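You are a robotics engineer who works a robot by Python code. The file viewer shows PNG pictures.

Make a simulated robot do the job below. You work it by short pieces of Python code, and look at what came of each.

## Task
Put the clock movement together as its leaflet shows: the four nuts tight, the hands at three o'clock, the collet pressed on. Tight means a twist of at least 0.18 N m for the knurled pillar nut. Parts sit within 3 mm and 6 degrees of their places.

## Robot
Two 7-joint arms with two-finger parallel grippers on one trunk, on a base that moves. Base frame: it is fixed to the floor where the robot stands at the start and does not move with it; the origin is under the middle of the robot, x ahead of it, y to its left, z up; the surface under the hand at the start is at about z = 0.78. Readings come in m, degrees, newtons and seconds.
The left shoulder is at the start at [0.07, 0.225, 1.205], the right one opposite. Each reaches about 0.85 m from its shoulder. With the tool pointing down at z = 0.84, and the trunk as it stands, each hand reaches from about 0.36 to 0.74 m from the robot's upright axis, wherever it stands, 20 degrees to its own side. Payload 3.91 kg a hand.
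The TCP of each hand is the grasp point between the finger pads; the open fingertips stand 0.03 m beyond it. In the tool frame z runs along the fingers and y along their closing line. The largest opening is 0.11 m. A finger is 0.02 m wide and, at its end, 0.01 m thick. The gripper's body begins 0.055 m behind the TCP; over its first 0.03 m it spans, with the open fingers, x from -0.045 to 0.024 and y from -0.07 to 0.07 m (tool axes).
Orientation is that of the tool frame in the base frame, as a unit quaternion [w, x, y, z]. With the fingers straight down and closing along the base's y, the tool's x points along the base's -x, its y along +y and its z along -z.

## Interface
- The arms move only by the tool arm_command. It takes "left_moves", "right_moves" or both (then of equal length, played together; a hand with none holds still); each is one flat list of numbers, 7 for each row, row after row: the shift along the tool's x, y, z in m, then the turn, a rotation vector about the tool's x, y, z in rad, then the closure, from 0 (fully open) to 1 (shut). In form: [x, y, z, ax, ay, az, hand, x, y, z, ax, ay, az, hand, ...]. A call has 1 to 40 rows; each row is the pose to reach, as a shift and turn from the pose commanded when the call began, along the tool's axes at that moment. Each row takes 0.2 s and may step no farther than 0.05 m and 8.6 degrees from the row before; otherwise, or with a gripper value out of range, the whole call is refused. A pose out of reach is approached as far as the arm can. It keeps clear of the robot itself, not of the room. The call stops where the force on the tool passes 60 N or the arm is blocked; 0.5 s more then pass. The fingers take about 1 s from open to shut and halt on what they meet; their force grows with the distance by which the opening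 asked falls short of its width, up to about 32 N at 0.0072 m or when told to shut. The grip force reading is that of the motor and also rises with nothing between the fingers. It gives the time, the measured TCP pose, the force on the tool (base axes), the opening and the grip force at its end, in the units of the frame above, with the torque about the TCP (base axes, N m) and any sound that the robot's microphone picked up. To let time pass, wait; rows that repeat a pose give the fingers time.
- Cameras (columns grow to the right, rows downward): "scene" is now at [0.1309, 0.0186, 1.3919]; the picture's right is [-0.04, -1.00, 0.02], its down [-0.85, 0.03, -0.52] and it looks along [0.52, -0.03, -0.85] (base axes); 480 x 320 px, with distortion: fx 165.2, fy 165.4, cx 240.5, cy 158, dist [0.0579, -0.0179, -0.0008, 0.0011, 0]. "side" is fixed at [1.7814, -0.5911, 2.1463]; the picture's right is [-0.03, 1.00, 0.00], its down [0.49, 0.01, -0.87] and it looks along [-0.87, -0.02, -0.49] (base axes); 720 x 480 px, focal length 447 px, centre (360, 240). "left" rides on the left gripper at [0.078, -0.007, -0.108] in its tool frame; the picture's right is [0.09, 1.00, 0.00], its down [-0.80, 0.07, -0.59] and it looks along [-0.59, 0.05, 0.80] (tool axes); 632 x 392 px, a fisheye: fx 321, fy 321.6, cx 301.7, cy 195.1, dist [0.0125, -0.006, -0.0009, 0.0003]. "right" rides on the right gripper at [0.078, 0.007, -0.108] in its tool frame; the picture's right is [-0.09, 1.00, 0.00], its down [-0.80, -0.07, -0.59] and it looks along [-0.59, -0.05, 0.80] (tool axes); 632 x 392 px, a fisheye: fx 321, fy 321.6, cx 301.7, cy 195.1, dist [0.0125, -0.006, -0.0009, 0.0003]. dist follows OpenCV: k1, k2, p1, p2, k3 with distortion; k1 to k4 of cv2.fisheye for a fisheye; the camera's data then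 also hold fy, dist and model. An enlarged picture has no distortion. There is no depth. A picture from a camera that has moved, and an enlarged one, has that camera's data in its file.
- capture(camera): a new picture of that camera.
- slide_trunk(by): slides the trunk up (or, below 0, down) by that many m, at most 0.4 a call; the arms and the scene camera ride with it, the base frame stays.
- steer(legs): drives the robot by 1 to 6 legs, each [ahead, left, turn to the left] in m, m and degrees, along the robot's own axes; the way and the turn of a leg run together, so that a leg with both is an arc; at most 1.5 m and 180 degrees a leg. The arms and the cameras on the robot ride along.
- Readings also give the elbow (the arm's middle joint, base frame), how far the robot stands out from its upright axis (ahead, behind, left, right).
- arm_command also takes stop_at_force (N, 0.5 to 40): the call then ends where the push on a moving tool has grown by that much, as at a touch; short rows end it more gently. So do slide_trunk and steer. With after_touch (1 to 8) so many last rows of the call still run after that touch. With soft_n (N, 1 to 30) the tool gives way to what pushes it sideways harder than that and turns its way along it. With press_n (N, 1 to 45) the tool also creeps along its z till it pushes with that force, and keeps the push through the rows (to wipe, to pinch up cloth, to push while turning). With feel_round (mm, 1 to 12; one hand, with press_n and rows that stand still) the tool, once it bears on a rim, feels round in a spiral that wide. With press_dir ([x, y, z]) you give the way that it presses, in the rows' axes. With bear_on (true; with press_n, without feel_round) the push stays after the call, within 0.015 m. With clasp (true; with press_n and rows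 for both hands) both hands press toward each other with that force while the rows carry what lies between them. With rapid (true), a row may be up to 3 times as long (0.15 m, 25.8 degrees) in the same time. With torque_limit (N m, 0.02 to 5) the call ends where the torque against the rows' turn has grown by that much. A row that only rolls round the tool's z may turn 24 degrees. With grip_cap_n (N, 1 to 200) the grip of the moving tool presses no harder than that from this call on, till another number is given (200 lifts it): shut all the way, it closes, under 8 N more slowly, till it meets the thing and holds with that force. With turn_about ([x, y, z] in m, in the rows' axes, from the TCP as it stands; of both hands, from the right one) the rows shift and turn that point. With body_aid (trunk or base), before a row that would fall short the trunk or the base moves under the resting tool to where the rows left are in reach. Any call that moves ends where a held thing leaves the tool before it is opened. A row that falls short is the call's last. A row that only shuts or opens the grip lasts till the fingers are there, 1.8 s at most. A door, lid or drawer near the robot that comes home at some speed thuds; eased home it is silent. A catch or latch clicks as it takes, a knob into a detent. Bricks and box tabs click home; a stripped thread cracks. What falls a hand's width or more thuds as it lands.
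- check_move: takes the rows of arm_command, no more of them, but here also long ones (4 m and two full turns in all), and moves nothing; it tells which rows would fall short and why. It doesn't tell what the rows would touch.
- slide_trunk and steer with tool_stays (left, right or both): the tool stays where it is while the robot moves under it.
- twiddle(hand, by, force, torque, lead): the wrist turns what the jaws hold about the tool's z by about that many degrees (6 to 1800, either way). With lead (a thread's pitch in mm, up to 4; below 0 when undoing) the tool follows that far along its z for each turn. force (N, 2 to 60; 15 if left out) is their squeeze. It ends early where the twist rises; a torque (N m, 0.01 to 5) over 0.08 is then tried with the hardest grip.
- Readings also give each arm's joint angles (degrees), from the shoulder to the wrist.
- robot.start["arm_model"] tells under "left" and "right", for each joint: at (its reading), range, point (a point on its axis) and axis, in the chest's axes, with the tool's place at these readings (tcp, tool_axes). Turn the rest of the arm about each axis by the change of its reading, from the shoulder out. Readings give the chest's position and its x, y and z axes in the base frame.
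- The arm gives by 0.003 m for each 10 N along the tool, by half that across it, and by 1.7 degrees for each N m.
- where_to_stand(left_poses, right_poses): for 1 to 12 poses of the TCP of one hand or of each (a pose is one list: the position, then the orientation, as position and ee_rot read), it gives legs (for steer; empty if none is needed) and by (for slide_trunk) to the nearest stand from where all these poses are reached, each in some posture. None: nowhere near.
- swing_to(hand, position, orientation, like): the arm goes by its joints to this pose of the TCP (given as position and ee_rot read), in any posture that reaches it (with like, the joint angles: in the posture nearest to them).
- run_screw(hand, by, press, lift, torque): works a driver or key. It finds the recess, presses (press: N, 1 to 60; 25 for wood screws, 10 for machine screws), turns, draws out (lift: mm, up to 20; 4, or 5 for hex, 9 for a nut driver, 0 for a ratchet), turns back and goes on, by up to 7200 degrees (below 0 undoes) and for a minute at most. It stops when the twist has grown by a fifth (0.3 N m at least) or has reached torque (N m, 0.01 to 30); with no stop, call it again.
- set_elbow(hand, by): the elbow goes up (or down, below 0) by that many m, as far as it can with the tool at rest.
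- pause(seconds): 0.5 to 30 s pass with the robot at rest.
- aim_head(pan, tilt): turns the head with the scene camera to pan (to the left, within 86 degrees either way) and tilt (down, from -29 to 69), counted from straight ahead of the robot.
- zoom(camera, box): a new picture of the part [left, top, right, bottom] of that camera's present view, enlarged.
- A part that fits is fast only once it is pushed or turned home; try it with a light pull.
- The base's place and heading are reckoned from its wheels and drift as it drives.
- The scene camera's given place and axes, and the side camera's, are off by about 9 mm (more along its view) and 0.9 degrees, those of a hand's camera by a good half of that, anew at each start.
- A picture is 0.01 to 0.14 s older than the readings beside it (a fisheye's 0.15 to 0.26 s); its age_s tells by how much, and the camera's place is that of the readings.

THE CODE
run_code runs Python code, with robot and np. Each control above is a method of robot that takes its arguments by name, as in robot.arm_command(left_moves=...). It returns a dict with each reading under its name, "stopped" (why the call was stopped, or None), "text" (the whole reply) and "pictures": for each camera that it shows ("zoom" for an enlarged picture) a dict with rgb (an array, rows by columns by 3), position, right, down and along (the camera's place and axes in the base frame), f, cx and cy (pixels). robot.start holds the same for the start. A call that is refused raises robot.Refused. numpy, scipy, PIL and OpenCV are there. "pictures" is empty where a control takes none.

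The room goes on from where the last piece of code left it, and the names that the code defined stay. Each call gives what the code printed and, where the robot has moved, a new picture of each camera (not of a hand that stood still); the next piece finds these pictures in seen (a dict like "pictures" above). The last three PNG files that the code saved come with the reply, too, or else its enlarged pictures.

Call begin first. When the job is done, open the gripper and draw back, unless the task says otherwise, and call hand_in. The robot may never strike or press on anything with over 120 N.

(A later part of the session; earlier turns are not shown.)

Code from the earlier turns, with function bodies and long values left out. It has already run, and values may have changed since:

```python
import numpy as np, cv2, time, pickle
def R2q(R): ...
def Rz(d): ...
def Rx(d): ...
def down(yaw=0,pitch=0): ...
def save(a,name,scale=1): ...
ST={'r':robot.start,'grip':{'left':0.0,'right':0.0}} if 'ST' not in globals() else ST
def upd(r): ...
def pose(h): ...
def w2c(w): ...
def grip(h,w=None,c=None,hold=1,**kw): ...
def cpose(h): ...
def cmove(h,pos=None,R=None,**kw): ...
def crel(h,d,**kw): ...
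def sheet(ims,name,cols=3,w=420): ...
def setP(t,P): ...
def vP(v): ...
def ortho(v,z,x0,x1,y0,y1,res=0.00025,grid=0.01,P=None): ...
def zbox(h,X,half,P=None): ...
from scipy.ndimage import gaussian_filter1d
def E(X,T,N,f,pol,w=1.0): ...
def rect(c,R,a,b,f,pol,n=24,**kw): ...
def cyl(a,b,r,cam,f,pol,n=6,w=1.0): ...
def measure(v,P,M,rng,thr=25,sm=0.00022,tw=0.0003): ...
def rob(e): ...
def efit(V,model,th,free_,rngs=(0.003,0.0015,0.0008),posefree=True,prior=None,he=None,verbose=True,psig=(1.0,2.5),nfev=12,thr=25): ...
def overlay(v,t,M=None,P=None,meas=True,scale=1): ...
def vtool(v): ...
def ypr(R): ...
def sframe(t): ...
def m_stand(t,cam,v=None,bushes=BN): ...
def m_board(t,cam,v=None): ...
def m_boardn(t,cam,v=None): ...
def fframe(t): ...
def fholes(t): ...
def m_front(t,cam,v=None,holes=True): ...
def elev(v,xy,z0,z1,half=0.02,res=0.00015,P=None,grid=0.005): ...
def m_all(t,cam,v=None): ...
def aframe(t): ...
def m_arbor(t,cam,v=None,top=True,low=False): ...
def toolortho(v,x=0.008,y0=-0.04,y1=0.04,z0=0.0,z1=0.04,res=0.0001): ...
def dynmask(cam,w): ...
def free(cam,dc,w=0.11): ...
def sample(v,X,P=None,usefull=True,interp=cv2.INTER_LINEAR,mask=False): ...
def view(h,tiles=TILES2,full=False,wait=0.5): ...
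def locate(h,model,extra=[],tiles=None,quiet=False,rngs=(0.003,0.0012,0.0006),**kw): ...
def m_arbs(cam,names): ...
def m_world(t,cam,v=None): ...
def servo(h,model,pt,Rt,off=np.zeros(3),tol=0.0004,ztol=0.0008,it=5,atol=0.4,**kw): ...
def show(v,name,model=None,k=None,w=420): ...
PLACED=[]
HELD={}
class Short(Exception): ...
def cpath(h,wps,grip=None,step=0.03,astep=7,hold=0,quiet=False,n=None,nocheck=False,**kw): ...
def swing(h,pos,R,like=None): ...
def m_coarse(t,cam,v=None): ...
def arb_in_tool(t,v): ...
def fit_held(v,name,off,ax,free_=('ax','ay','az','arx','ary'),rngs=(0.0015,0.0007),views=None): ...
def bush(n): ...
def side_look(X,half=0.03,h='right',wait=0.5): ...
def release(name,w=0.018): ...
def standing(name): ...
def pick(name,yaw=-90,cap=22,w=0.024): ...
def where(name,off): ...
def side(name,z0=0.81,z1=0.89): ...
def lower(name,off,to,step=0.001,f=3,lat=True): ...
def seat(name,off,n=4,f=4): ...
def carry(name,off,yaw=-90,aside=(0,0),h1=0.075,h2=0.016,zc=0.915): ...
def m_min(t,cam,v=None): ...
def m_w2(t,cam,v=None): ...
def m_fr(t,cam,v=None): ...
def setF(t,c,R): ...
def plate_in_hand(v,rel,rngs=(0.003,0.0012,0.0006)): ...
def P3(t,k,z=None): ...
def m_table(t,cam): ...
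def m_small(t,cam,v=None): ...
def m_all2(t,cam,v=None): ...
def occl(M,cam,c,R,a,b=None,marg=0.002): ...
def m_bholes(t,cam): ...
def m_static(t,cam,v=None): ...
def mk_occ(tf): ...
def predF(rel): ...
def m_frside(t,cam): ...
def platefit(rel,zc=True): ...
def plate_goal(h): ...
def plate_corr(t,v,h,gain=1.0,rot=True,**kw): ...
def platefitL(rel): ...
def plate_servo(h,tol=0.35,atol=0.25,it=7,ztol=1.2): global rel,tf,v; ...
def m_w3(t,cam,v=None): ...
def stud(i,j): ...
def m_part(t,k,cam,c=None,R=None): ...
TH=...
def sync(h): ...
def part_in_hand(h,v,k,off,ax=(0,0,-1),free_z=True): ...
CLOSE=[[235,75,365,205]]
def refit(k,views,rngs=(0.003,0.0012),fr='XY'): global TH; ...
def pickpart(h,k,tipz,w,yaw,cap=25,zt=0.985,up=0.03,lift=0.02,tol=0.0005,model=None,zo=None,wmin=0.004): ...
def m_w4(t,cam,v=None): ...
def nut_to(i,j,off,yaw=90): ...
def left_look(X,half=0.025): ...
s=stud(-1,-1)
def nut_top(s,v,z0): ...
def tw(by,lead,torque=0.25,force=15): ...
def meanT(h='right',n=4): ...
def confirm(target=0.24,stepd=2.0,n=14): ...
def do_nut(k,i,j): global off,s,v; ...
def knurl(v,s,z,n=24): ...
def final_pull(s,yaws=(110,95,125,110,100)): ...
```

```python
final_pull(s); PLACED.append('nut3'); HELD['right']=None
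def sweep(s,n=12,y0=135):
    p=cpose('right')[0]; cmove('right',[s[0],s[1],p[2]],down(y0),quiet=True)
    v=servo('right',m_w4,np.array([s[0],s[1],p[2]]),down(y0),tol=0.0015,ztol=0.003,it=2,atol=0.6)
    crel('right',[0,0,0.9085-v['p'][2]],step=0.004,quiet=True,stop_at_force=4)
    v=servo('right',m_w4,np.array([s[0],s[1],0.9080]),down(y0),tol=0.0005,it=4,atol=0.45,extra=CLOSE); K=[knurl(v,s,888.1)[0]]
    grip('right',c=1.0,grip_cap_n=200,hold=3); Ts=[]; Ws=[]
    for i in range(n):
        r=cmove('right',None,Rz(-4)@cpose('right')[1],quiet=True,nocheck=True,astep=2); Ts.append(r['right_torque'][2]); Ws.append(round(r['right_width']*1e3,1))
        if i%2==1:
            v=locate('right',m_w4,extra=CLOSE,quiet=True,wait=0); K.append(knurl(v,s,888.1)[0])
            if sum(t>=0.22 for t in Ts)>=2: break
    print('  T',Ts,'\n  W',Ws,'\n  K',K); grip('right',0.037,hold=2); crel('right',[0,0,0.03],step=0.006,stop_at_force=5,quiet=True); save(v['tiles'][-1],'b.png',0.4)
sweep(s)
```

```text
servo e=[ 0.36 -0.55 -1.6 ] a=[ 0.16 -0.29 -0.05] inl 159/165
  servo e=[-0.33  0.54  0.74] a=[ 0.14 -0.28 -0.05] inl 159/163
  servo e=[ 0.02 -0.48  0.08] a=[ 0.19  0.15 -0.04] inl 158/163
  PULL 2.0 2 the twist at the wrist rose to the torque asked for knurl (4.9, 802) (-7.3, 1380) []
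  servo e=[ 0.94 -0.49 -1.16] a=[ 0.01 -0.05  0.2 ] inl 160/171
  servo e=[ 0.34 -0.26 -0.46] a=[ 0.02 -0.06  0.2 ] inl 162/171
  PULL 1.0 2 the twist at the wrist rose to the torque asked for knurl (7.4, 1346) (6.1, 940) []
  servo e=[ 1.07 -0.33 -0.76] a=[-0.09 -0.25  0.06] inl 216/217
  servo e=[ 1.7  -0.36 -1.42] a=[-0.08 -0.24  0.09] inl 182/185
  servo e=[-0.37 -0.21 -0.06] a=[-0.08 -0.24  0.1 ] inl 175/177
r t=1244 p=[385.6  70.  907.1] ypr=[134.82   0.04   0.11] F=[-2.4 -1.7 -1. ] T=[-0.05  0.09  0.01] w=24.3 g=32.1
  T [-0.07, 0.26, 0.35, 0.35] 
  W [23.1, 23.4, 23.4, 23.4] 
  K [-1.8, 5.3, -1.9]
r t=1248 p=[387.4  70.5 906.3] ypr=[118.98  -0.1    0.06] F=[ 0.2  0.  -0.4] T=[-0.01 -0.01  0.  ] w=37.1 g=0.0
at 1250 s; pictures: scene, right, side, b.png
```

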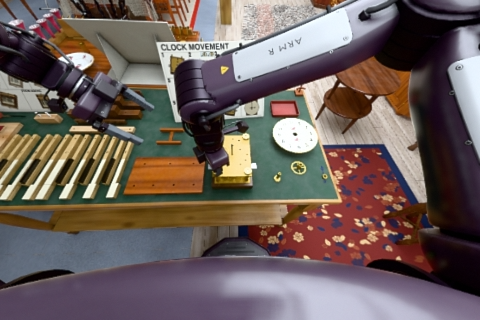

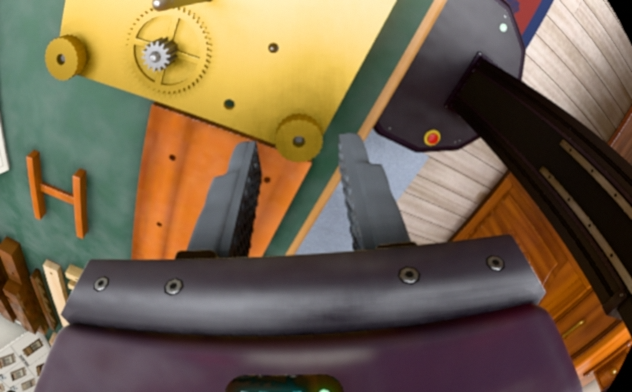

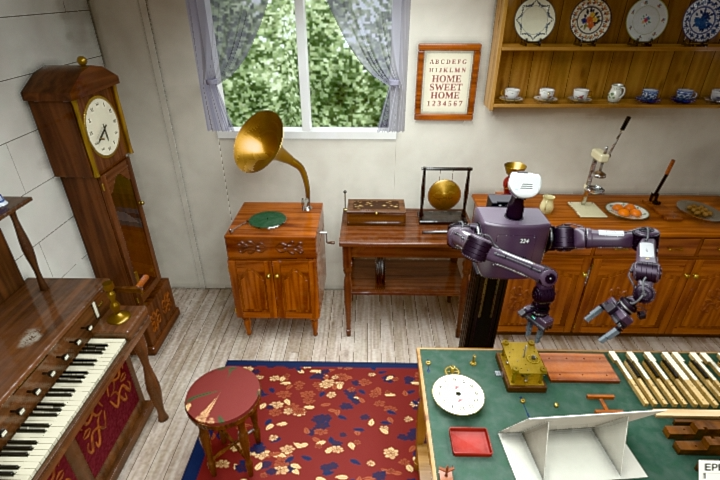

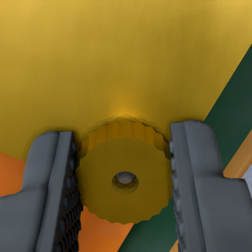

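```python
KNOWN=set(robot.start)|{'left_mean force','right_mean force','fingers rolled','strokes'}
def upd(r):
    if 'left_position' in r: ST['r']=r
    ex={k:r[k] for k in r if k not in KNOWN and 'allow a turn' not in k}
    if ex: print('  >>',ex)
    return r
def sweep(s,n=18,y0=140):
    p=cpose('right')[0]; cpath('right',[([p[0],p[1],0.985],None),([s[0],s[1],0.985],down(y0)),([s[0],s[1],0.935],None)],quiet=True)
    v=servo('right',m_w4,np.array([s[0],s[1],0.935]),down(y0),tol=0.0015,ztol=0.003,it=2,atol=0.6)
    crel('right',[0,0,0.9085-v['p'][2]],step=0.004,quiet=True,stop_at_force=4)
    v=servo('right',m_w4,np.array([s[0],s[1],0.9080]),down(y0),tol=0.0005,it=4,atol=0.45)
    T0=meanT(n=3)[0][2]; grip('right',c=1.0,grip_cap_n=200,hold=3); Ts=[]; Ws=[]
    for i in range(n):
        r=cmove('right',None,Rz(-3)@cpose('right')[1],quiet=True,nocheck=True,astep=1.5); Ts.append(r['right_torque'][2]); Ws.append(round(r['right_width']*1e3,1))
        if Ts[-1]>=0.26 or sum(t>=0.23 for t in Ts)>=2: break
    print('  T0',round(T0,3),'T',Ts,'\n  W',Ws); grip('right',0.037,hold=2); crel('right',[0,0,0.03],step=0.006,stop_at_force=5,quiet=True); save(v['tiles'][1],'b.png',0.3)
for ij in ((1,1),(1,-1),(-1,-1)): sweep(stud(*ij))
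```

```text
servo e=[ 0.8  -1.34 -1.28] a=[ 0.11 -0.02  0.17] inl 253/266
  servo e=[ 0.73  0.3  -0.01] a=[ 0.12 -0.03  0.18] inl 259/269
  servo e=[ 0.72  1.44 -0.09] a=[ 0.09 -0.04  0.18] inl 206/214
  servo e=[ 0.13 -0.45  0.08] a=[ 0.1  -0.05  0.17] inl 210/215
r t=1260 p=[529.   69.9 906.3] ypr=[139.87   0.     0.  ] F=[ 0.8  1.1 -0.5] T=[ 0.03 -0.05  0.02] w=23.5 g=31.9
  T0 -0.003 T [0.36] 
  W [23.6]
r t=1262 p=[529.2  69.1 907. ] ypr=[137.18  -0.15  -0.06] F=[-0.2 -0.2  0. ] T=[ 0.02 -0.01 -0.01] w=37.7 g=0.0
  servo e=[ 1.    0.34 -2.34] a=[-0.24  0.15 -0.1 ] inl 249/266
  servo e=[1.46 0.28 0.9 ] a=[-0.24  0.12 -0.12] inl 209/217
  servo e=[0.18 0.53 0.21] a=[-0.24  0.13 -0.1 ] inl 208/218
  servo e=[ 0.13 -0.29  0.67] a=[-0.24  0.12 -0.12] inl 203/214
r t=1274 p=[530.2 -34.5 907.8] ypr=[140.12  -0.08  -0.22] F=[-1.5 -1.   0.4] T=[ 0.    0.04 -0.01] w=24.3 g=32.1
  T0 -0.003 T [0.04, -0.04, 0.02, 0.34] 
  W [24.1, 23.4, 23.2, 23.3]
r t=1278 p=[530.6 -33.  907.9] ypr=[128.82  -0.16   0.2 ] F=[-0.4  0.3 -1.4] T=[0.01 0.01 0.  ] w=37.3 g=0.1
  servo e=[ 1.56 -0.03 -0.05] a=[-0.07 -0.06  0.03] inl 264/273
  servo e=[ 0.74 -0.83 -0.57] a=[-0.07 -0.06  0.03] inl 263/275
  servo e=[ 0.75 -0.33 -1.6 ] a=[-0.07 -0.06  0.04] inl 210/218
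  servo e=[-0.25 -0.1   0.31] a=[-0.06 -0.06  0.04] inl 208/211
r t=1290 p=[386.1 -33.3 906.6] ypr=[140.01  -0.22   0.08] F=[ 1.2  0.7 -0.2] T=[0.01 0.02 0.03] w=24.0 g=32.4
  T0 0.013 T [0.41] 
  W [24.0]
r t=1292 p=[386.6 -33.5 906.4] ypr=[136.82  -0.21   0.08] F=[ 0.4  0.2 -0.1] T=[-0.01  0.02  0.04] w=36.8 g=0.1
at 1294 s; pictures: scene, right, side, b.png
```

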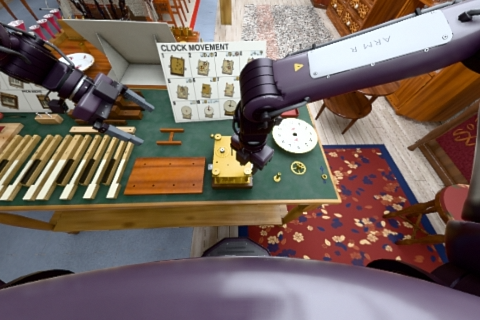

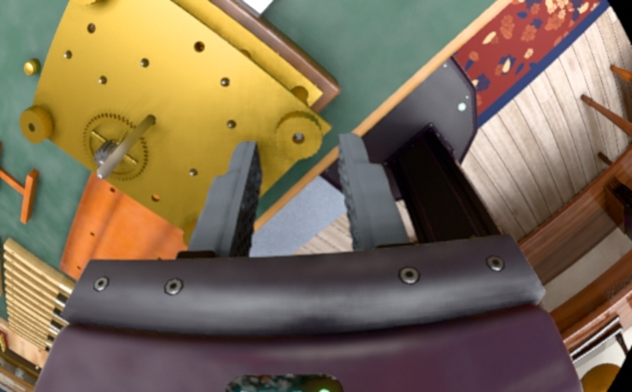

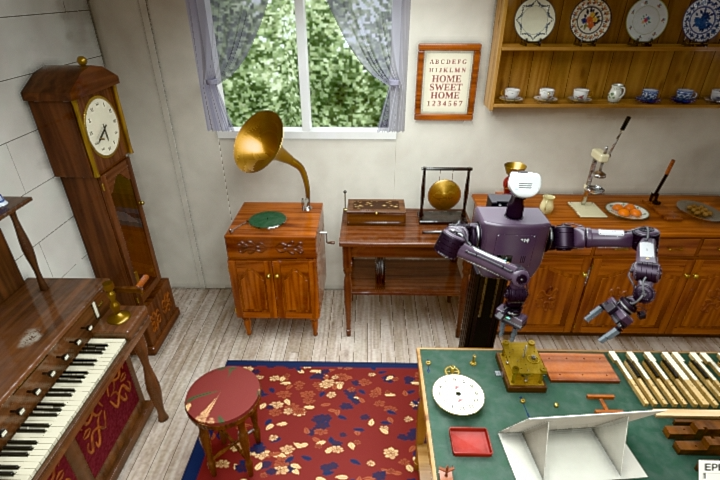

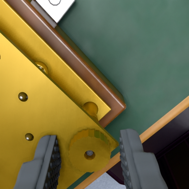

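```python
for k,ij in zip(('nut0','nut1','nut2','nut3'),((-1,-1),(1,1),(1,-1),(-1,1))):
    s_=stud(*ij); TH[k+'X'],TH[k+'Y']=s_[0]*1e3+0.1,s_[1]*1e3+0.04; PLACED.remove(k)
TH['nutZ']=888.15
def m_shaft(t,cam,z0=0.880,z1=0.933):
    a=np.array([t['cx0'],t['cy0'],875])*1e-3; b=np.array([t['cx1'],t['cy1'],937])*1e-3; f=lambda z:a+(b-a)*(z-0.875)/0.062
    return cyl(f(z0),f(z1),0.003,cam,4,0,20)
c,_=fframe(TH); TH.update(cx0=c[0]*1e3,cy0=c[1]*1e3,cx1=c[0]*1e3,cy1=c[1]*1e3)
cpath('right',[(cpose('right')[0]+[0,0,0.045],None),([0.44,0.0,0.995],down(20))])
v=locate('right',m_w4,extra=[zbox('right',c+[0,0,0.035],0.035)]); vl=locate('left',m_w4,extra=[zbox('left',c+[0,0,0.035],0.04,vP(ST['vleft']))],wait=0)
t=efit([v,vl],lambda t,cam,vv:np.vstack([m_w4(t,cam),m_shaft(t,cam)]),TH,['fx','fy','fz','fyaw','cx0','cy0','cx1','cy1'],rngs=(0.0012,0.0006),psig=(2,3))
TH.update({k:t[k] for k in ['fx','fy','fz','fyaw','cx0','cy0','cx1','cy1']})
im0=elev(vl,(TH['cx1']*1e-3,TH['cy1']*1e-3),0.87,0.945,0.0375,0.00015)
cpath('right',[([0.42,-0.13,0.985],None)],quiet=True)
off,ax,im=pickpart('right','can',0.800,0.026,20,zt=0.93,zo=0.92,up=0.035,model=m_w4)
sheet([im0,im],'a.png',2,420)
```

```text
r t=1298 p=[440.5  -0.4 996.4] ypr=[19.81  0.11  0.02] F=[ 0.7  0.6 -0.5] T=[ 0.02  0.   -0.01] w=36.8 g=0.0 e [ 0.5 -0.4  1.4] J [ 116   16 -108  102  -73   22  156]
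  vis p=[439.77   0.29 996.66] ypr=[19.86  0.24 -0.06] inl 595/638 sd=[0.1  0.05 0.05] vs cmd [-0.2  0.3  1.7]
  vis p=[ 463.2   267.39 1043.49] ypr=[-90.09 -38.18   0.14] inl 654/708 sd=[0.11 0.08 0.1 ] vs cmd [-0.8  1.3  0.6]
fx=456.52(0.04) fy=18.58(0.05) fz=875.22(0.04) fyaw=-0.22(0.03) cx0=456.95(0.09) cy0=18.83(0.11) cx1=457.08(0.09) cy1=18.94(0.11) | inl ['642/683', '711/749'] med 0.081
(sync [-1.2 -2.4  2.3] )
r t=1302 p=[ 400.6 -153.3  862.7] ypr=[20.04  0.    0.  ] F=[-0.4  1.   0. ] T=[-0.01  0.    0.01] w=25.8 g=0.1 e [-1.   2.6 -2.3] J [ 106   40 -125  117  -62    0  143]
  servo e=[ 1.85 -3.48  1.88] a=[-0.04 -0.    0.02] inl 220/256
  servo e=[-0.69  0.49  0.26] a=[-0.04 -0.02  0.04] inl 225/255
  refit can [ 401.53 -155.86] shift [-0.02 -0.01] inl 40 42
  servo e=[-1.21  0.34 -0.33] a=[ 0.01 -0.03  0.03] inl 168/171
  servo e=[ 0.26 -0.48 -0.2 ] a=[-0.   -0.04  0.04] inl 174/177
  servo e=[-0.29 -0.09 -0.09] a=[-0.   -0.04  0.04] inl 169/176
  refit can [ 401.5  -155.86] shift [-0.03  0.  ] inl 40 42
r t=1311 p=[ 402.3 -157.4  829.4] ypr=[19.81 -0.02  0.11] F=[0.3 0.7 0.2] T=[-0.01  0.03 -0.01] w=9.3 g=20.6
r t=1313 p=[ 402.7 -156.3  848.3] ypr=[19.92  0.11  0.02] F=[ 0.3 -0.5 -0.1] T=[ 0.01 -0.02  0.03] w=9.3 g=20.7 e [ 0.6  2.8 -4.2] J [ 102   42 -122  116  -64   -2  141]
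  pre [0.32 0.   3.16]
  in hand [0.38 0.12 3.16] 6 6
at 1313 s; pictures: scene, right, side, a.png
```

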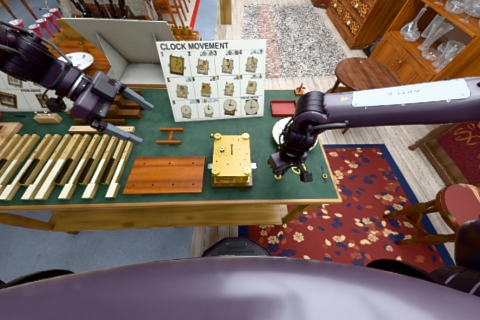

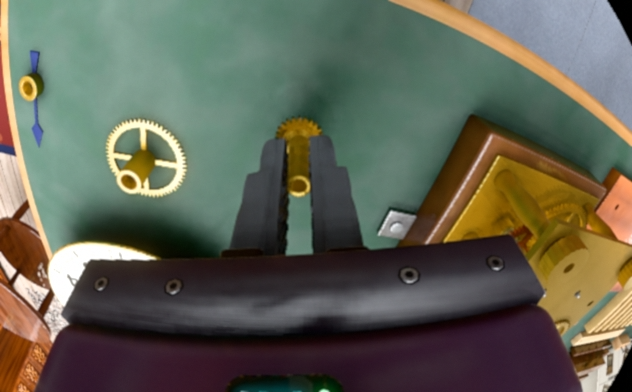

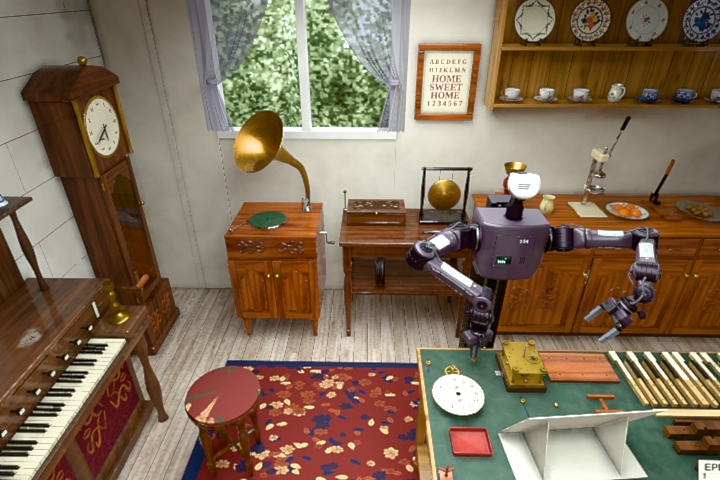

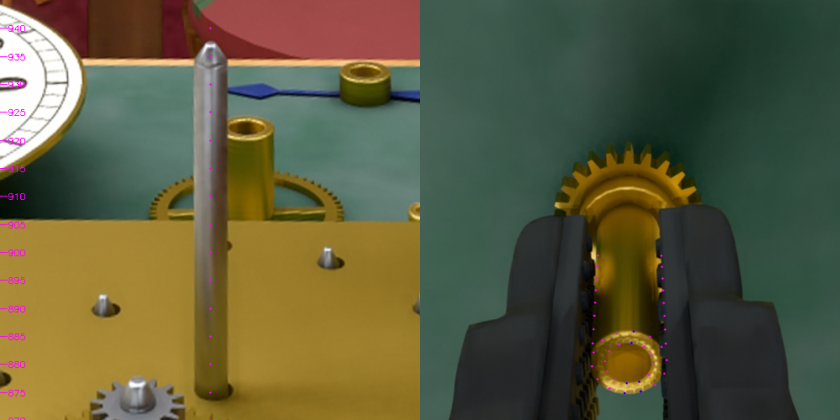

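```python
def axis_at(z):
    a=np.array([TH['cx0'],TH['cy0'],875])*1e-3; b=np.array([TH['cx1'],TH['cy1'],937])*1e-3; return a+(b-a)*(z-0.875)/0.062
def left_axis(zc,z0,z1,half=0.03):
    X=axis_at(zc); vl=locate('left',MODEL,extra=[zbox('left',X,half*1.25,vP(ST['vleft']))],quiet=True,wait=0); return elev(vl,X[:2],z0,z1,half,(z1-z0)/500)
MODEL=m_w4
def over(ob,z,yaw,h='right',zc=0.955,tol=0.0004,via=(0.43,-0.09)):
    Rt=down(yaw); p0=cpose(h)[0]; X=axis_at(z); top=X-Rt@ob; top[2]=zc+ob[2]
    cpath(h,[([p0[0],p0[1],max(p0[2],0.93)],None),([via[0],via[1],top[2]],Rt),(top,Rt)],step=0.02,quiet=True)
    v=servo(h,MODEL,axis_at(zc),Rt,off=ob,tol=0.001,ztol=0.003,it=2,atol=0.3)
    crel(h,[0,0,z-zc+v['e'][2]+0.001],step=0.003,quiet=True,stop_at_force=3)
    v=servo(h,MODEL,X,Rt,off=ob,tol=tol,ztol=0.001,it=7,atol=0.3,extra=CLOSE)
    if v is None: raise Exception('fit')
    return v
def slide(ob,z,h='right',f=3,step=0.0012,gain=0.6):
    v=ST['v'+h]; P=v['p']+v['R']@ob; d=P-axis_at(P[2])
    r=crel(h,[-d[0]*gain,-d[1]*gain,z-P[2]],step=step,stop_at_force=f,quiet=True)
    v=locate(h,MODEL,quiet=True,extra=CLOSE); P=v['p']+v['R']@ob; d=P-axis_at(P[2])
    print(f"  bottom z={P[2]*1e3:.2f} d={np.round(d[:2]*1e3,2)} ypr={np.round(ypr(v['R']),2)} F={ST['r'][h+'_mean force']} inl {v['nin']}/{v['nall']}"); return r,P
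ob=off+np.array([0,0,0.0456])
v=over(ob,0.941,20)
sheet([v['tiles'][-1],left_axis(0.945,0.915,0.975)],'a.png',2,420)
```

```text
servo e=[-0.78 -3.89  2.35] a=[-0.13  0.17  0.14] inl 571/594
  servo e=[ 0.19 -0.09  0.17] a=[ 0.   -0.06  0.13] inl 581/606
  servo e=[-0.17  0.88 -1.24] a=[-0.13 -0.01  0.09] inl 569/605
  servo e=[ 0.31 -0.35  0.59] a=[ 0.04 -0.25  0.12] inl 567/589
  servo e=[ 0.11 -0.22 -0.13] a=[-0.34  0.06  0.12] inl 567/592
  servo e=[-0.27  0.14 -0.58] a=[ 0.31  0.34 -0.39] inl 563/591
  servo e=[ 0.7  -0.17  0.3 ] a=[-0.17 -0.26  0.11] inl 557/590
  servo e=[-0.67 -0.11 -0.35] a=[-0.06  0.08  0.12] inl 564/594
  servo e=[ 0.34 -0.04  0.47] a=[ 0.16 -0.02  0.14] inl 570/599
at 1328 s; pictures: scene, right, side, a.png
```

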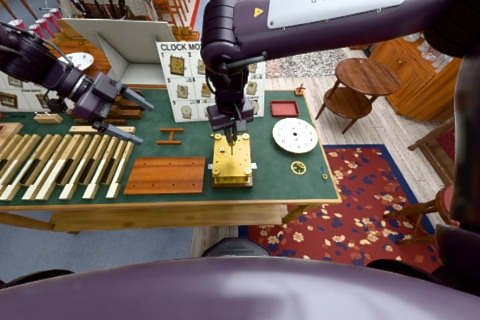

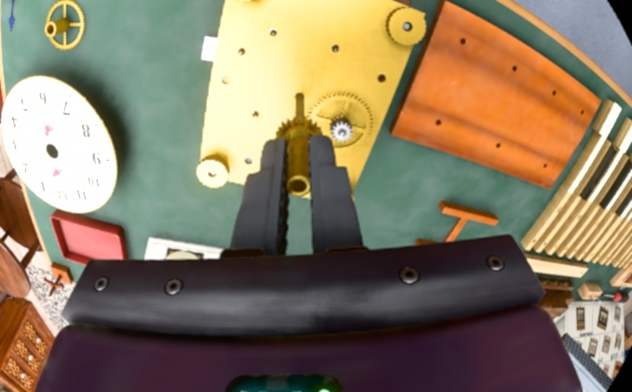

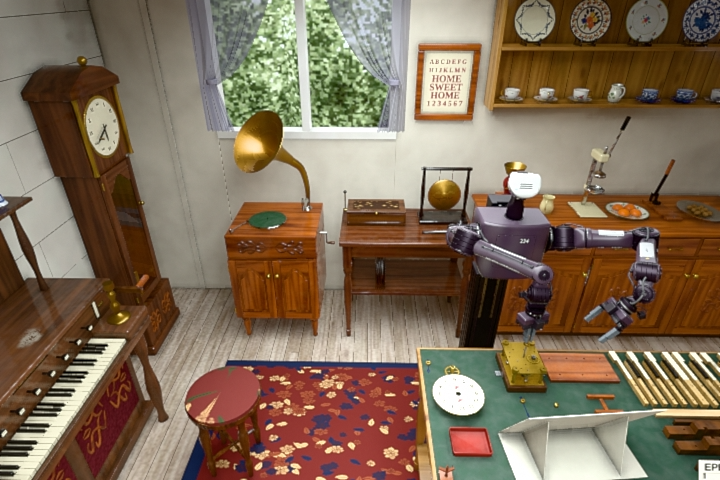

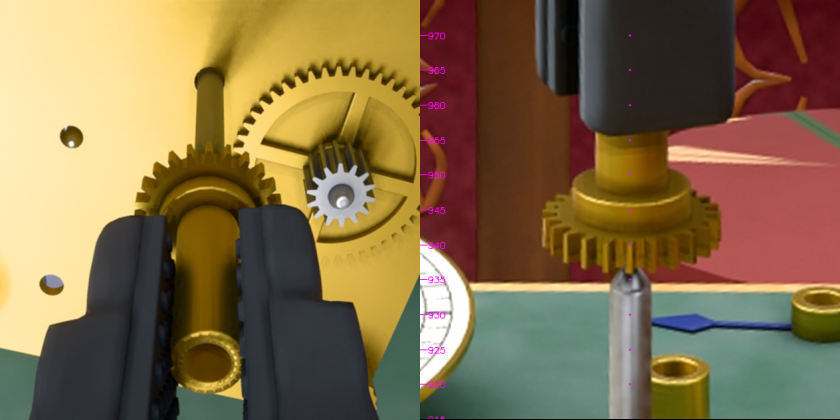

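```python
def slide_all(ob,zs,zend,f=4,tries=8):
    zs=list(zs); n=0
    while zs and n<len(zs)+tries:
        n+=1; r,P=slide(ob,zs[0],f=f,step=0.001 if len(zs)>1 else 0.0006)
        if P[2]<zend: return True
        if ST['r']['right_mean force'][2]>5: return False
        if P[2]<zs[0]+0.002 and len(zs)>1: zs.pop(0); n=0
    return False
ok=slide_all(ob,[0.931,0.918,0.903,0.890,0.880,0.8735],0.8760); print(ok)
sheet([ST['vright']['tiles'][-1],left_axis(0.895,0.865,0.925)],'a.png',2,420)
```

```text
bottom z=931.13 d=[ 0.19 -0.49] ypr=[19.91 -0.18 -0.26] F=[0.0, 0.18, -0.26] inl 546/569
  bottom z=917.96 d=[-0.09 -1.33] ypr=[19.94 -0.13  0.13] F=[-0.12, 0.55, -0.13] inl 544/563
  bottom z=902.59 d=[ 0.03 -0.05] ypr=[19.89  0.11 -0.06] F=[-0.23, -0.01, -0.45] inl 507/519
  bottom z=890.41 d=[0.36 0.34] ypr=[19.86 -0.27 -0.03] F=[-0.01, 0.27, -0.26] inl 451/466
  bottom z=880.43 d=[0.16 0.01] ypr=[19.8  -0.03 -0.23] F=[-0.49, -0.04, -0.14] inl 426/439
  >> {'stopped in row 12 (right hand)': "the force on the tool changed by as much as was asked; the commanded pose now lies on the row's line, as far along as the tool got"}
(resync) r t=1350 p=[458.1  18.7 924. ] ypr=[19.81 -0.13  0.09] F=[-0.6 -0.8  0.7] T=[ 0.01 -0.02 -0.01] w=9.3 g=20.9 STOP:stopped in row 12 (right hand): the force on the tool changed by as much as was asked; the commanded pose now lies on the row's line, as far along as the tool got e [ 1.7  2.3 -0.3] J [ 110    9 -116   95  -64   18  156]
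  bottom z=875.34 d=[0.27 0.5 ] ypr=[19.81  0.14  0.03] F=[-0.66, 0.19, -0.29] inl 398/405
True
at 1350 s; pictures: scene, right, side, a.png
```

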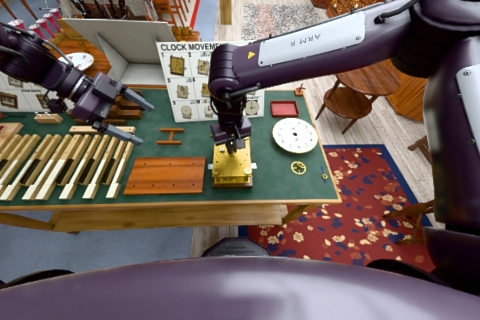

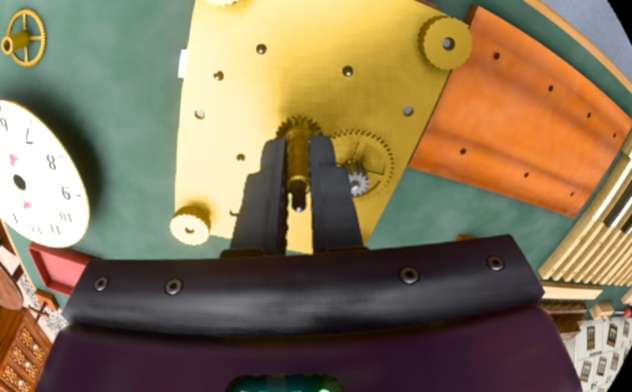

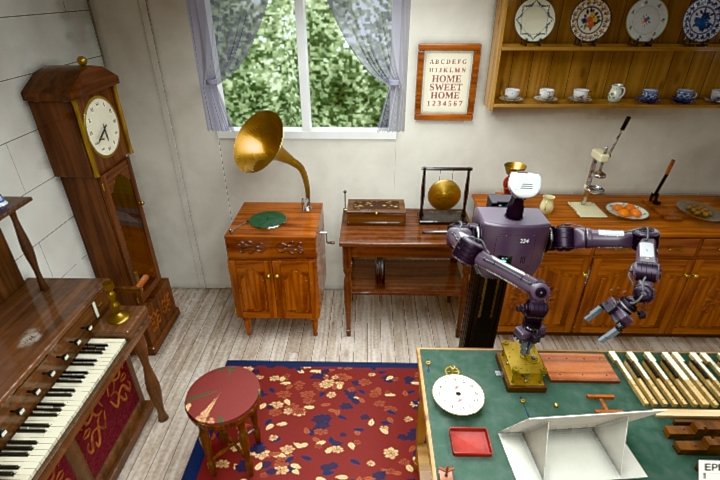

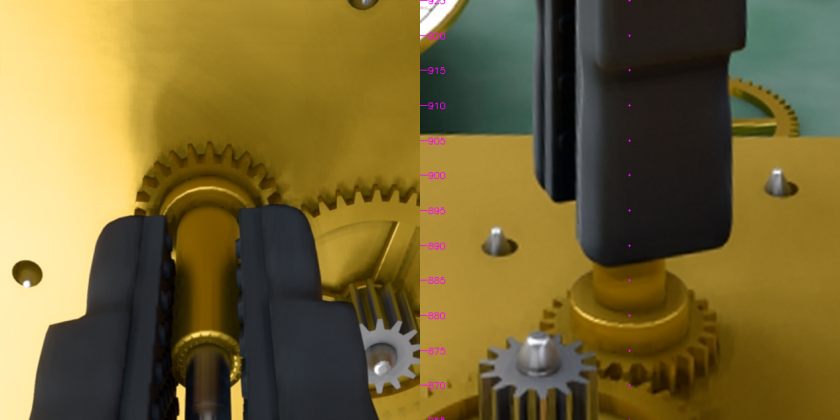

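```python
KNOWN|={'pictures'}
def upd(r):
    if 'left_position' in r: ST['r']=r
    ex={k:r[k] for k in r if k not in KNOWN and 'allow a turn' not in k and not k.startswith('stopped')}
    if ex: print('  >>',ex)
    return r
def let_go(k,w,up=0.05,h='right'):
    grip(h,w,hold=2); PLACED.append(k); HELD[h]=None
    crel(h,[0,0,up],step=0.005,stop_at_force=4,quiet=True)
let_go('can',0.020,0.055)
im0=left_axis(0.905,0.868,0.943,0.0375)
cpath('right',[([0.44,-0.13,0.985],None)],quiet=True)
off,ax,im=pickpart('right','hw',0.789,0.032,20,zt=0.93,zo=0.92,up=0.035,model=m_w4)
ob=off+np.array([0,0,0.0277])
v=over(ob,0.941,20,via=(0.44,-0.12))
sheet([im0,im,left_axis(0.945,0.915,0.975)],'a.png',3,400)
```

```text
r t=1352 p=[458.3  18.3 923.5] ypr=[19.81 -0.21 -0.15] F=[-0.1  0.5  0.8] T=[0.03 0.03 0.03] w=20.3 g=0.1
(sync [-3.3 -1.9 -0.4] )
r t=1361 p=[ 451.6 -249.7  851.8] ypr=[19.81 -0.09 -0.13] F=[ 0.6 -0.9  0.2] T=[0.01 0.01 0.02] w=32.5 g=0.1 e [ 3.3  0.2 -2.2] J [ 105   51 -127  105  -63    3  122]
  servo e=[-2.95 -0.66  1.95] a=[0.17 0.08 0.21] inl 145/149
  servo e=[-0.29 -0.5   0.11] a=[0.17 0.07 0.23] inl 147/150
  refit hw [ 448.24 -249.9 ] shift [-0.03 -0.01] inl 69 72
  servo e=[ 1.64 -0.87 -1.12] a=[0.12 0.12 0.19] inl 105/114
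  servo e=[ 0.02 -0.04 -0.13] a=[0.1  0.13 0.2 ] inl 108/115
  refit hw [ 448.23 -249.9 ] shift [-0. -0.] inl 54 63
r t=1368 p=[ 449.5 -251.   818.7] ypr=[19.81  0.    0.  ] F=[-0.4 -0.1  0.5] T=[-0.02  0.03 -0.01] w=15.1 g=19.9
r t=1370 p=[ 448.  -249.4  838.4] ypr=[19.81  0.    0.  ] F=[ 0.2 -0.9 -0.9] T=[ 0.    0.02 -0.04] w=15.1 g=19.2 e [ 1.2  2.3 -2.5] J [ 101   52 -124  105  -63    1  121]
  pre [ 0.01  0.   10.09]
  in hand [ 0.2  -0.15 10.04] 29 35
  servo e=[-3.46 -4.02  2.62] a=[-0.13 -0.09  0.23] inl 473/491
  servo e=[ 0.88  0.18 -0.7 ] a=[-0.08 -0.15 -0.27] inl 486/511
  servo e=[ 1.8   1.1  -1.42] a=[-0.1  -0.14 -0.29] inl 480/502
  servo e=[-0.42  0.18 -0.95] a=[-0.05  0.31  0.23] inl 470/495
  servo e=[0.4  0.11 0.1 ] a=[-0.04 -0.26 -0.27] inl 471/491
  servo e=[0.32 0.05 0.61] a=[0.01 0.19 0.23] inl 471/493
at 1382 s; pictures: scene, right, side, a.png
```

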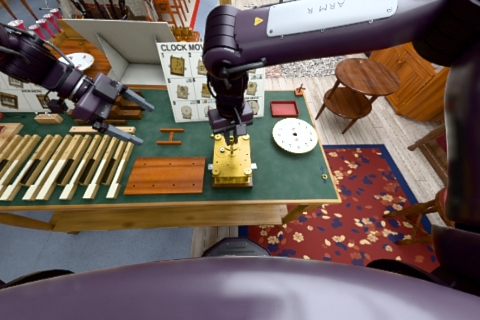

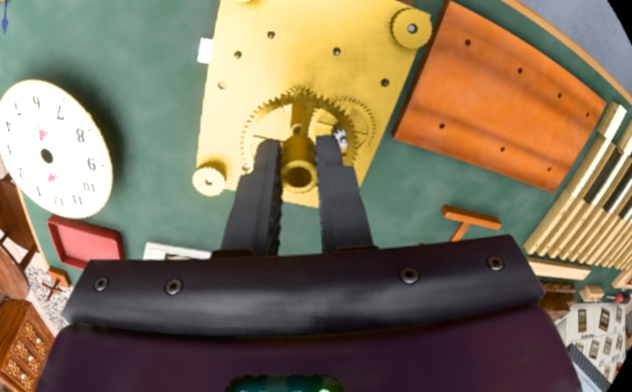

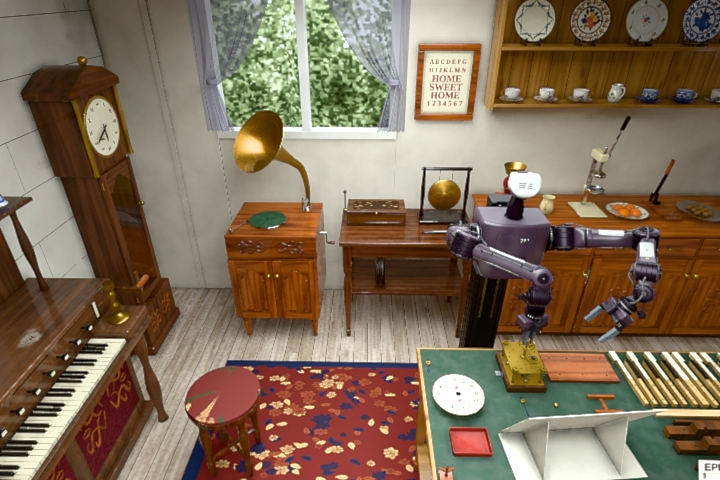

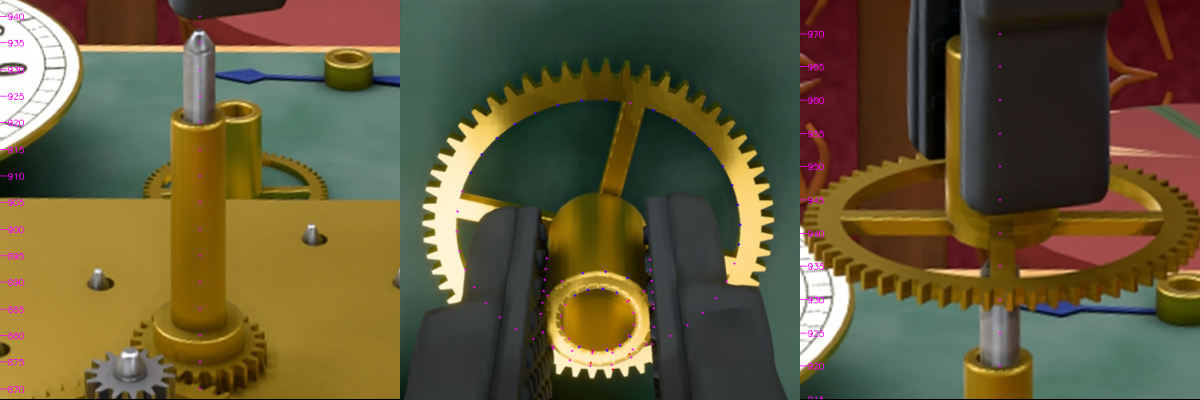

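```python
TH['cx1']+=0.15
slide(ob,0.925)
v=servo('right',MODEL,axis_at(0.9232),down(20),off=ob,tol=0.0003,ztol=0.001,it=8,atol=0.45,extra=CLOSE)
ok=slide_all(ob,[0.917,0.905,0.893,0.886,0.8805],0.8831,f=3.5,tries=4); print(ok)
sheet([ST['vright']['tiles'][-1],left_axis(0.895,0.865,0.935,0.035)],'a.png',2,420)
```

```text
bottom z=926.39 d=[0.82 0.26] ypr=[19.77 -0.17 -0.08] F=[-0.2, 0.12, -0.26] inl 451/467
  servo e=[-0.85 -0.23 -3.17] a=[0.02 0.19 0.23] inl 455/469
  servo e=[0.17 0.21 1.03] a=[0.01 0.19 0.23] inl 449/466
  servo e=[0.11 0.33 0.04] a=[0.01 0.2  0.24] inl 454/473
  servo e=[0.14 0.3  0.09] a=[0.01 0.2  0.23] inl 452/467
  servo e=[0.13 0.3  0.08] a=[0.02 0.19 0.23] inl 440/460
  servo e=[0.13 0.31 0.09] a=[0.02 0.19 0.23] inl 448/465
  servo e=[-0.86 -0.62  0.61] a=[0.01 0.19 0.22] inl 444/462
  servo e=[ 0.    0.39 -0.92] a=[0.02 0.19 0.24] inl 453/472
  servo e=[ 0.97 -0.03  0.38] a=[0.01 0.18 0.24] inl 443/461
  bottom z=916.79 d=[-0.07  0.11] ypr=[19.78 -0.17 -0.07] F=[-0.08, 0.44, -0.14] inl 439/457
  bottom z=905.39 d=[-0.41  0.73] ypr=[19.78 -0.17 -0.09] F=[0.0, -0.03, -0.4] inl 412/428
  bottom z=893.14 d=[ 1.14 -0.04] ypr=[19.77 -0.18 -0.07] F=[-0.14, -0.06, -0.87] inl 397/411
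  bottom z=886.12 d=[-0.22 -0.24] ypr=[19.78 -0.16 -0.07] F=[-0.09, -0.8, -0.42] inl 367/374
(resync) r t=1407 p=[456.   17.6 920.5] ypr=[19.81 -0.25  0.07] F=[ 0.5  0.3 -1.1] T=[0.01 0.03 0.  ] w=15.1 g=19.4 STOP:stopped in row 9 (right hand): the force on the tool changed by as much as was asked; the commanded pose now lies on the row's line, as far along as the tool got e [1.  0.5 1.4] J [ 107   10 -113   95  -67   15  155]
  bottom z=883.90 d=[-0.01 -0.08] ypr=[19.77 -0.17 -0.07] F=[0.03, -0.01, -0.45] inl 360/370
(resync) r t=1409 p=[457.2  17.9 921.2] ypr=[19.81 -0.25  0.07] F=[-0.2  0.9 -0.8] T=[ 0.02 -0.01 -0.01] w=15.1 g=19.4 STOP:stopped in row 5 (right hand): the force on the tool changed by as much as was asked; the commanded pose now lies on the row's line, as far along as the tool got e [1.2 0.3 3.1] J [ 107   10 -113   94  -67   15  154]
  bottom z=883.81 d=[ 0.03 -0.2 ] ypr=[19.77 -0.16 -0.07] F=[0.09, 0.03, -0.47] inl 363/371
(resync) r t=1411 p=[456.2  19.1 920.7] ypr=[19.81 -0.25  0.07] F=[ 0.   0.5 -0.1] T=[ 0.   -0.02 -0.02] w=15.1 g=19.4 STOP:stopped in row 4 (right hand): the force on the tool changed by as much as was asked; the commanded pose now lies on the row's line, as far along as the tool got e [-1.   1.1  1.8] J [ 107   10 -113   95  -68   15  155]
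  bottom z=883.41 d=[ 0.47 -0.05] ypr=[19.77 -0.15 -0.07] F=[0.2, 0.24, -0.01] inl 354/361
(resync) r t=1413 p=[457.2  17.9 921.2] ypr=[19.81 -0.25  0.07] F=[-1.  -0.2 -1.8] T=[-0.02  0.    0.02] w=15.1 g=19.5 STOP:stopped in row 4 (right hand): the force on the tool changed by as much as was asked; the commanded pose now lies on the row's line, as far along as the tool got e [ 1.3 -1.2  2.4] J [ 107   10 -113   94  -68   15  154]
  bottom z=883.81 d=[ 0.13 -0.09] ypr=[19.77 -0.16 -0.07] F=[0.02, -0.11, -0.95] inl 358/368
(resync) r t=1415 p=[457.   17.8 921.2] ypr=[19.81 -0.25  0.07] F=[-0.4  0.6 -1.5] T=[ 0.02 -0.01  0.01] w=15.1 g=19.3 STOP:stopped in row 4 (right hand): the force on the tool changed by as much as was asked; the commanded pose now lies on the row's line, as far along as the tool got e [-0.1 -0.2  2.3] J [ 107   10 -113   94  -68   15  154]
  bottom z=883.26 d=[-0.01 -0.3 ] ypr=[19.78 -0.16 -0.08] F=[0.07, 0.32, -0.35] inl 354/366
False
at 1415 s; pictures: scene, right, left, side, a.png
```

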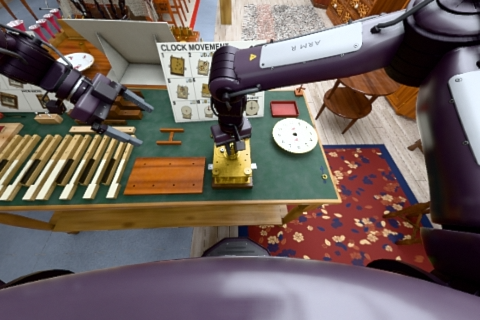

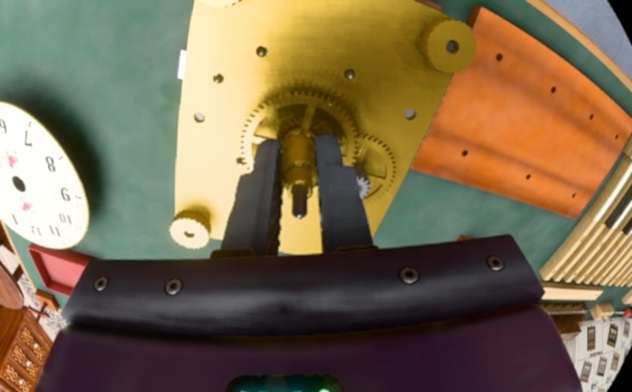

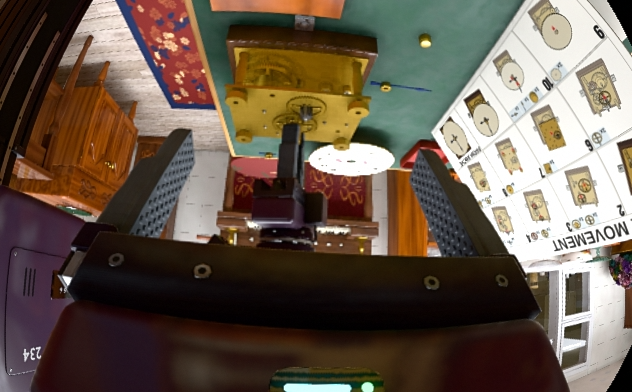

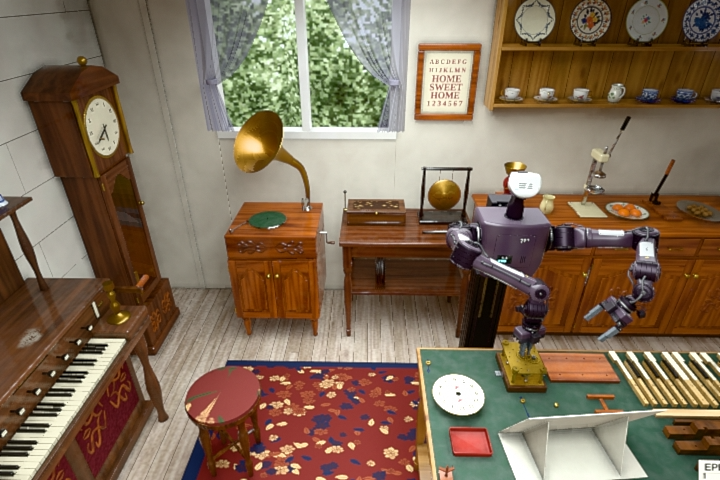

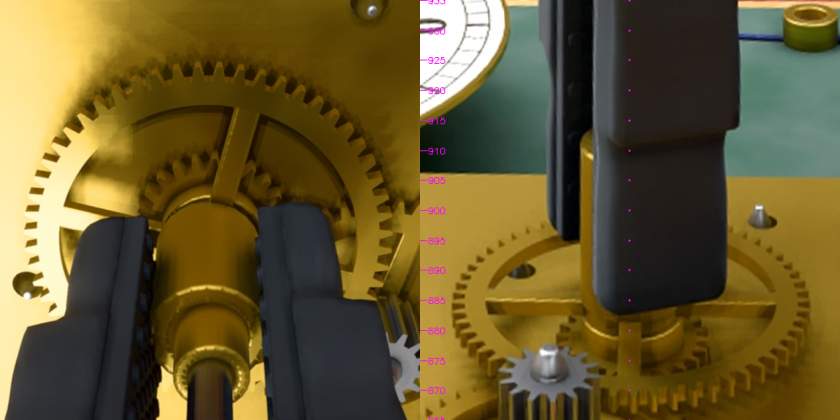

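```python
let_go('hw',0.027,0.06)
im0=left_axis(0.905,0.868,0.943,0.0375)
cpath('right',[([0.47,-0.13,0.99],None),([0.55,-0.25,0.99],down(20))],grip=0.0,quiet=True)
vd=locate('right',m_w4)
_=refit('dial',[vd],rngs=(0.0012,),fr='XY')
def dial_yaw(v,c,R=np.eye(3)):
    a=np.radians(np.arange(0,360,0.1)); rr=np.linspace(0.0855,0.0885,5)
    X=c+np.stack([rr[None]*np.cos(a)[:,None],rr[None]*np.sin(a)[:,None],np.zeros((len(a),5))],-1)@R.T
    col,g=sample(v,X,mask=True,usefull=False); y=col.mean((1,2)); g=np.ones(len(a),bool) if False else np.array([sample_ok for sample_ok in g.all(1)])
    y=np.where(g,y-gaussian_filter1d(np.where(g,y,np.median(y[g])),20,mode='wrap'),0); y=np.clip(-y,-10,60)
    s60=np.sum(y*np.exp(-60j*a)); s12=np.sum(y*np.exp(-12j*a))
    return round(float(-np.degrees(np.angle(s60))/60),2),round(float(-np.degrees(np.angle(s12))/12),2),int(abs(s60)),int(g.sum())
print(dial_yaw(vd,P3(TH,'dial')))
sheet([im0,ortho(vd,TH['dialZ']*1e-3,0.49,0.695,-0.355,-0.15,0.0004,grid=0)],'a.png',2,480)
def level(yaw,flip=1):
    z=Rz(yaw)@np.array([1.,0,0]); y=np.array([0,0,flip*1.]); return np.c_[np.cross(y,z),y,z]
dc=P3(TH,'dial')-[0,0,0.0013]
for flip in (1,-1):
    for yaw in (90,78):
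        R=level(yaw,flip); u=R[:,2]; R2=level(yaw-3,flip)
        poses=[dc-u*0.14,dc-u*0.095,dc-u*0.095+[0,0,0.15]]; p2=np.array([0.457,0.0186,0.906])-R2[:,2]*0.095
        ps=[[float(x) for x in p]+R2q(R) for p in poses]+[[float(x) for x in p]+R2q(R2) for p in (p2,p2+[0,0,0.07])]
        print(flip,yaw,'camera side',np.round(R[:,0],2),robot.where_to_stand(right_poses=ps)['text'][:300])
```

```text
r t=1416 p=[457.2  17.7 919.3] ypr=[19.81 -0.11 -0.02] F=[-0.2 -0.2 -0.4] T=[0.   0.02 0.  ] w=27.4 g=0.1
  vis p=[ 550.23 -251.67  988.56] ypr=[19.78 -0.12 -0.14] inl 316/350 sd=[0.2  0.16 0.12] vs cmd [ 0.2 -1.7 -1.4]
  refit dial [ 592.88 -253.52] shift [ 0.01 -0.04] inl 108 108
(2.9, 3.67, 13715, 3600)
1 90 camera side [-1.  0.  0.] legs: [[0.0, -0.15, 0.0], [0.0, 0.0, 15.0]]
by: -0.3
1 78 camera side [-0.98  0.21  0.  ] legs: [[0.0, -0.15, 0.0]]
by: -0.2
-1 90 camera side [ 1. -0.  0.] legs: [[0.0, -0.15, 0.0], [0.0, 0.0, 15.0]]
by: -0.3
-1 78 camera side [ 0.98 -0.21  0.  ] legs: [[0.0, -0.15, 0.0]]
by: -0.2
at 1423 s; pictures: scene, right, side, a.png
```

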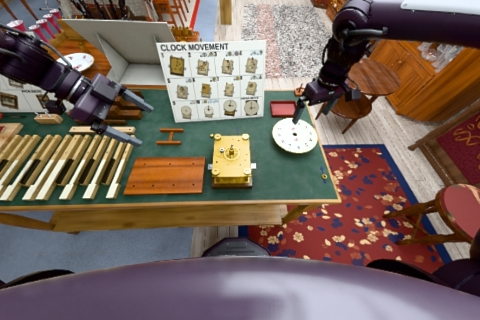

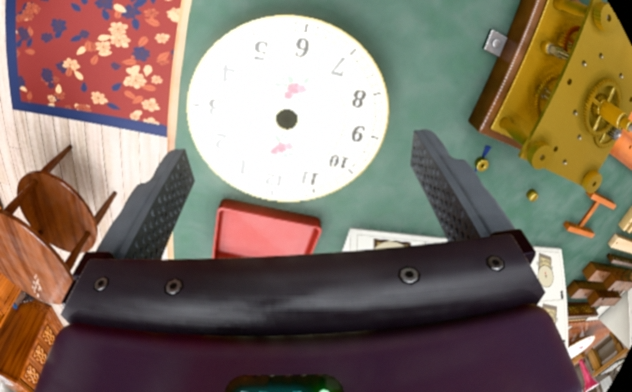

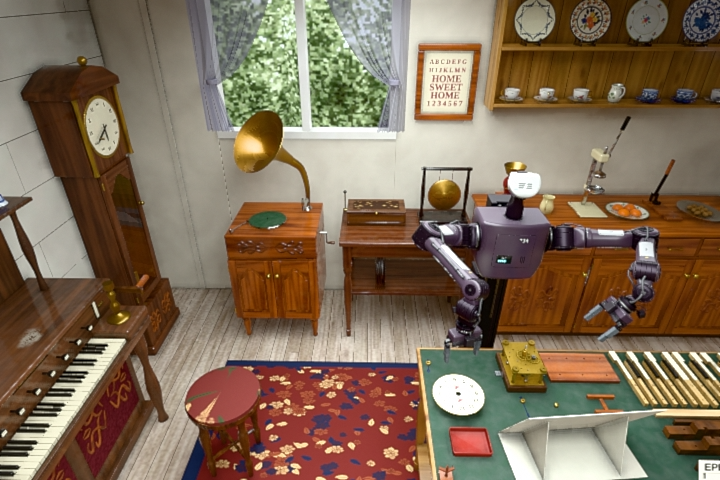

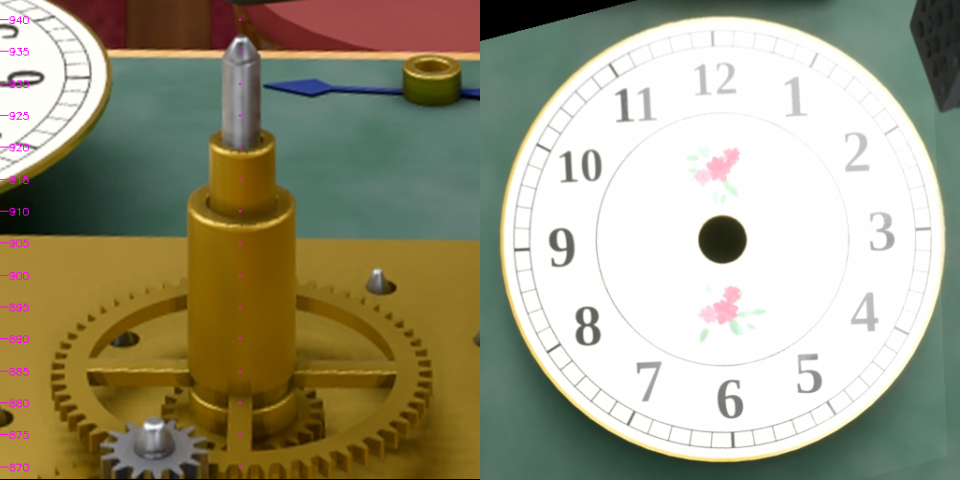

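```python
TH['dialyaw']=2.9
sync('right'); sync('left')
def trymove(h,wps,**kw):
    try: cpath(h,wps,**kw); return True
    except Short as e: print('SHORT',e); return False
trymove('right',[([0.52,-0.36,1.05],down(60,-30)),([0.50,-0.36,1.15],down(70,-50))])
trymove('left',[([0.47,0.36,1.15],down(-80,-35)),([0.47,0.40,1.26],down(-80,-35))])
print(ST['r']['text'])
```

```text
(sync [ 1.1 -2.9 -3.1] )
(sync [-5.8  1.  -0.5] )
r t=1426 p=[ 499.7 -356.8 1149. ] ypr=[ 70.19 -50.24  -0.16] F=[-0.8 -0.3 -0.4] T=[-0.01 -0.01  0.01] w=109.5 g=0.0 e [-0.3  3.2 -1. ] J [ 135   78 -119   85  -75   52   40]
SHORT left hand would fall short: row 7, 8, 9 (row 7: joint 3, 5 at its end (1 is at the shoulder); short by 0.024 m and 0.0 degrees; another posture of the arm reaches the last pose; with body_aid the robot looks for a place from which the rows are in reach)
time_s: 1425.8
left_position: [0.4583, 0.2671, 1.0423]
left_ee_rot: [0.232, 0.668, 0.669, -0.231]
left_wrist_force: [-0.4, -0.2, 0.6]
left_torque: [0.01, -0.01, 0.04]
left_width: 0.1099
left_grasp_force: 0.2
left_joint angles: [124.8, 71.6, -119.2, 105.7, -66.1, 41.2, 42.9]
left_elbow: [0.1662, 0.5032, 1.2563]
right_position: [0.4997, -0.3568, 1.149]
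right_ee_rot: [0.348, -0.52, 0.741, 0.243]
right_wrist_force: [-0.8, -0.3, -0.4]
right_torque: [-0.01, -0.01, 0.01]
right_width: 0.1095
right_grasp_force: 0.0
right_joint angles: [134.9, 78.3, -119.2, 85.4, -75.2, 51.5, 40.1]
right_elbow: [0.1316, -0.5152, 1.2462]
right joints allow a turn about the tool's z of: [130.0, -220.0]
trunk travel left (down, up): [-0.694, 0.246]
robot x, y, heading: [-0.0002, 0.0025, -0.1]
stands out: [0.571, 0.265, 0.594, 0.557]
chest position: [0.0037, 0.0162, 1.2024]
chest axes: [[1.0, 0.0, -0.0035], [0.0, 0.9999, -0.0145], [0.0035, 0.0145, 0.9999]]
head pan, tilt: [-2.2, 58.3]
at 1426 s; pictures: scene, right, side
```

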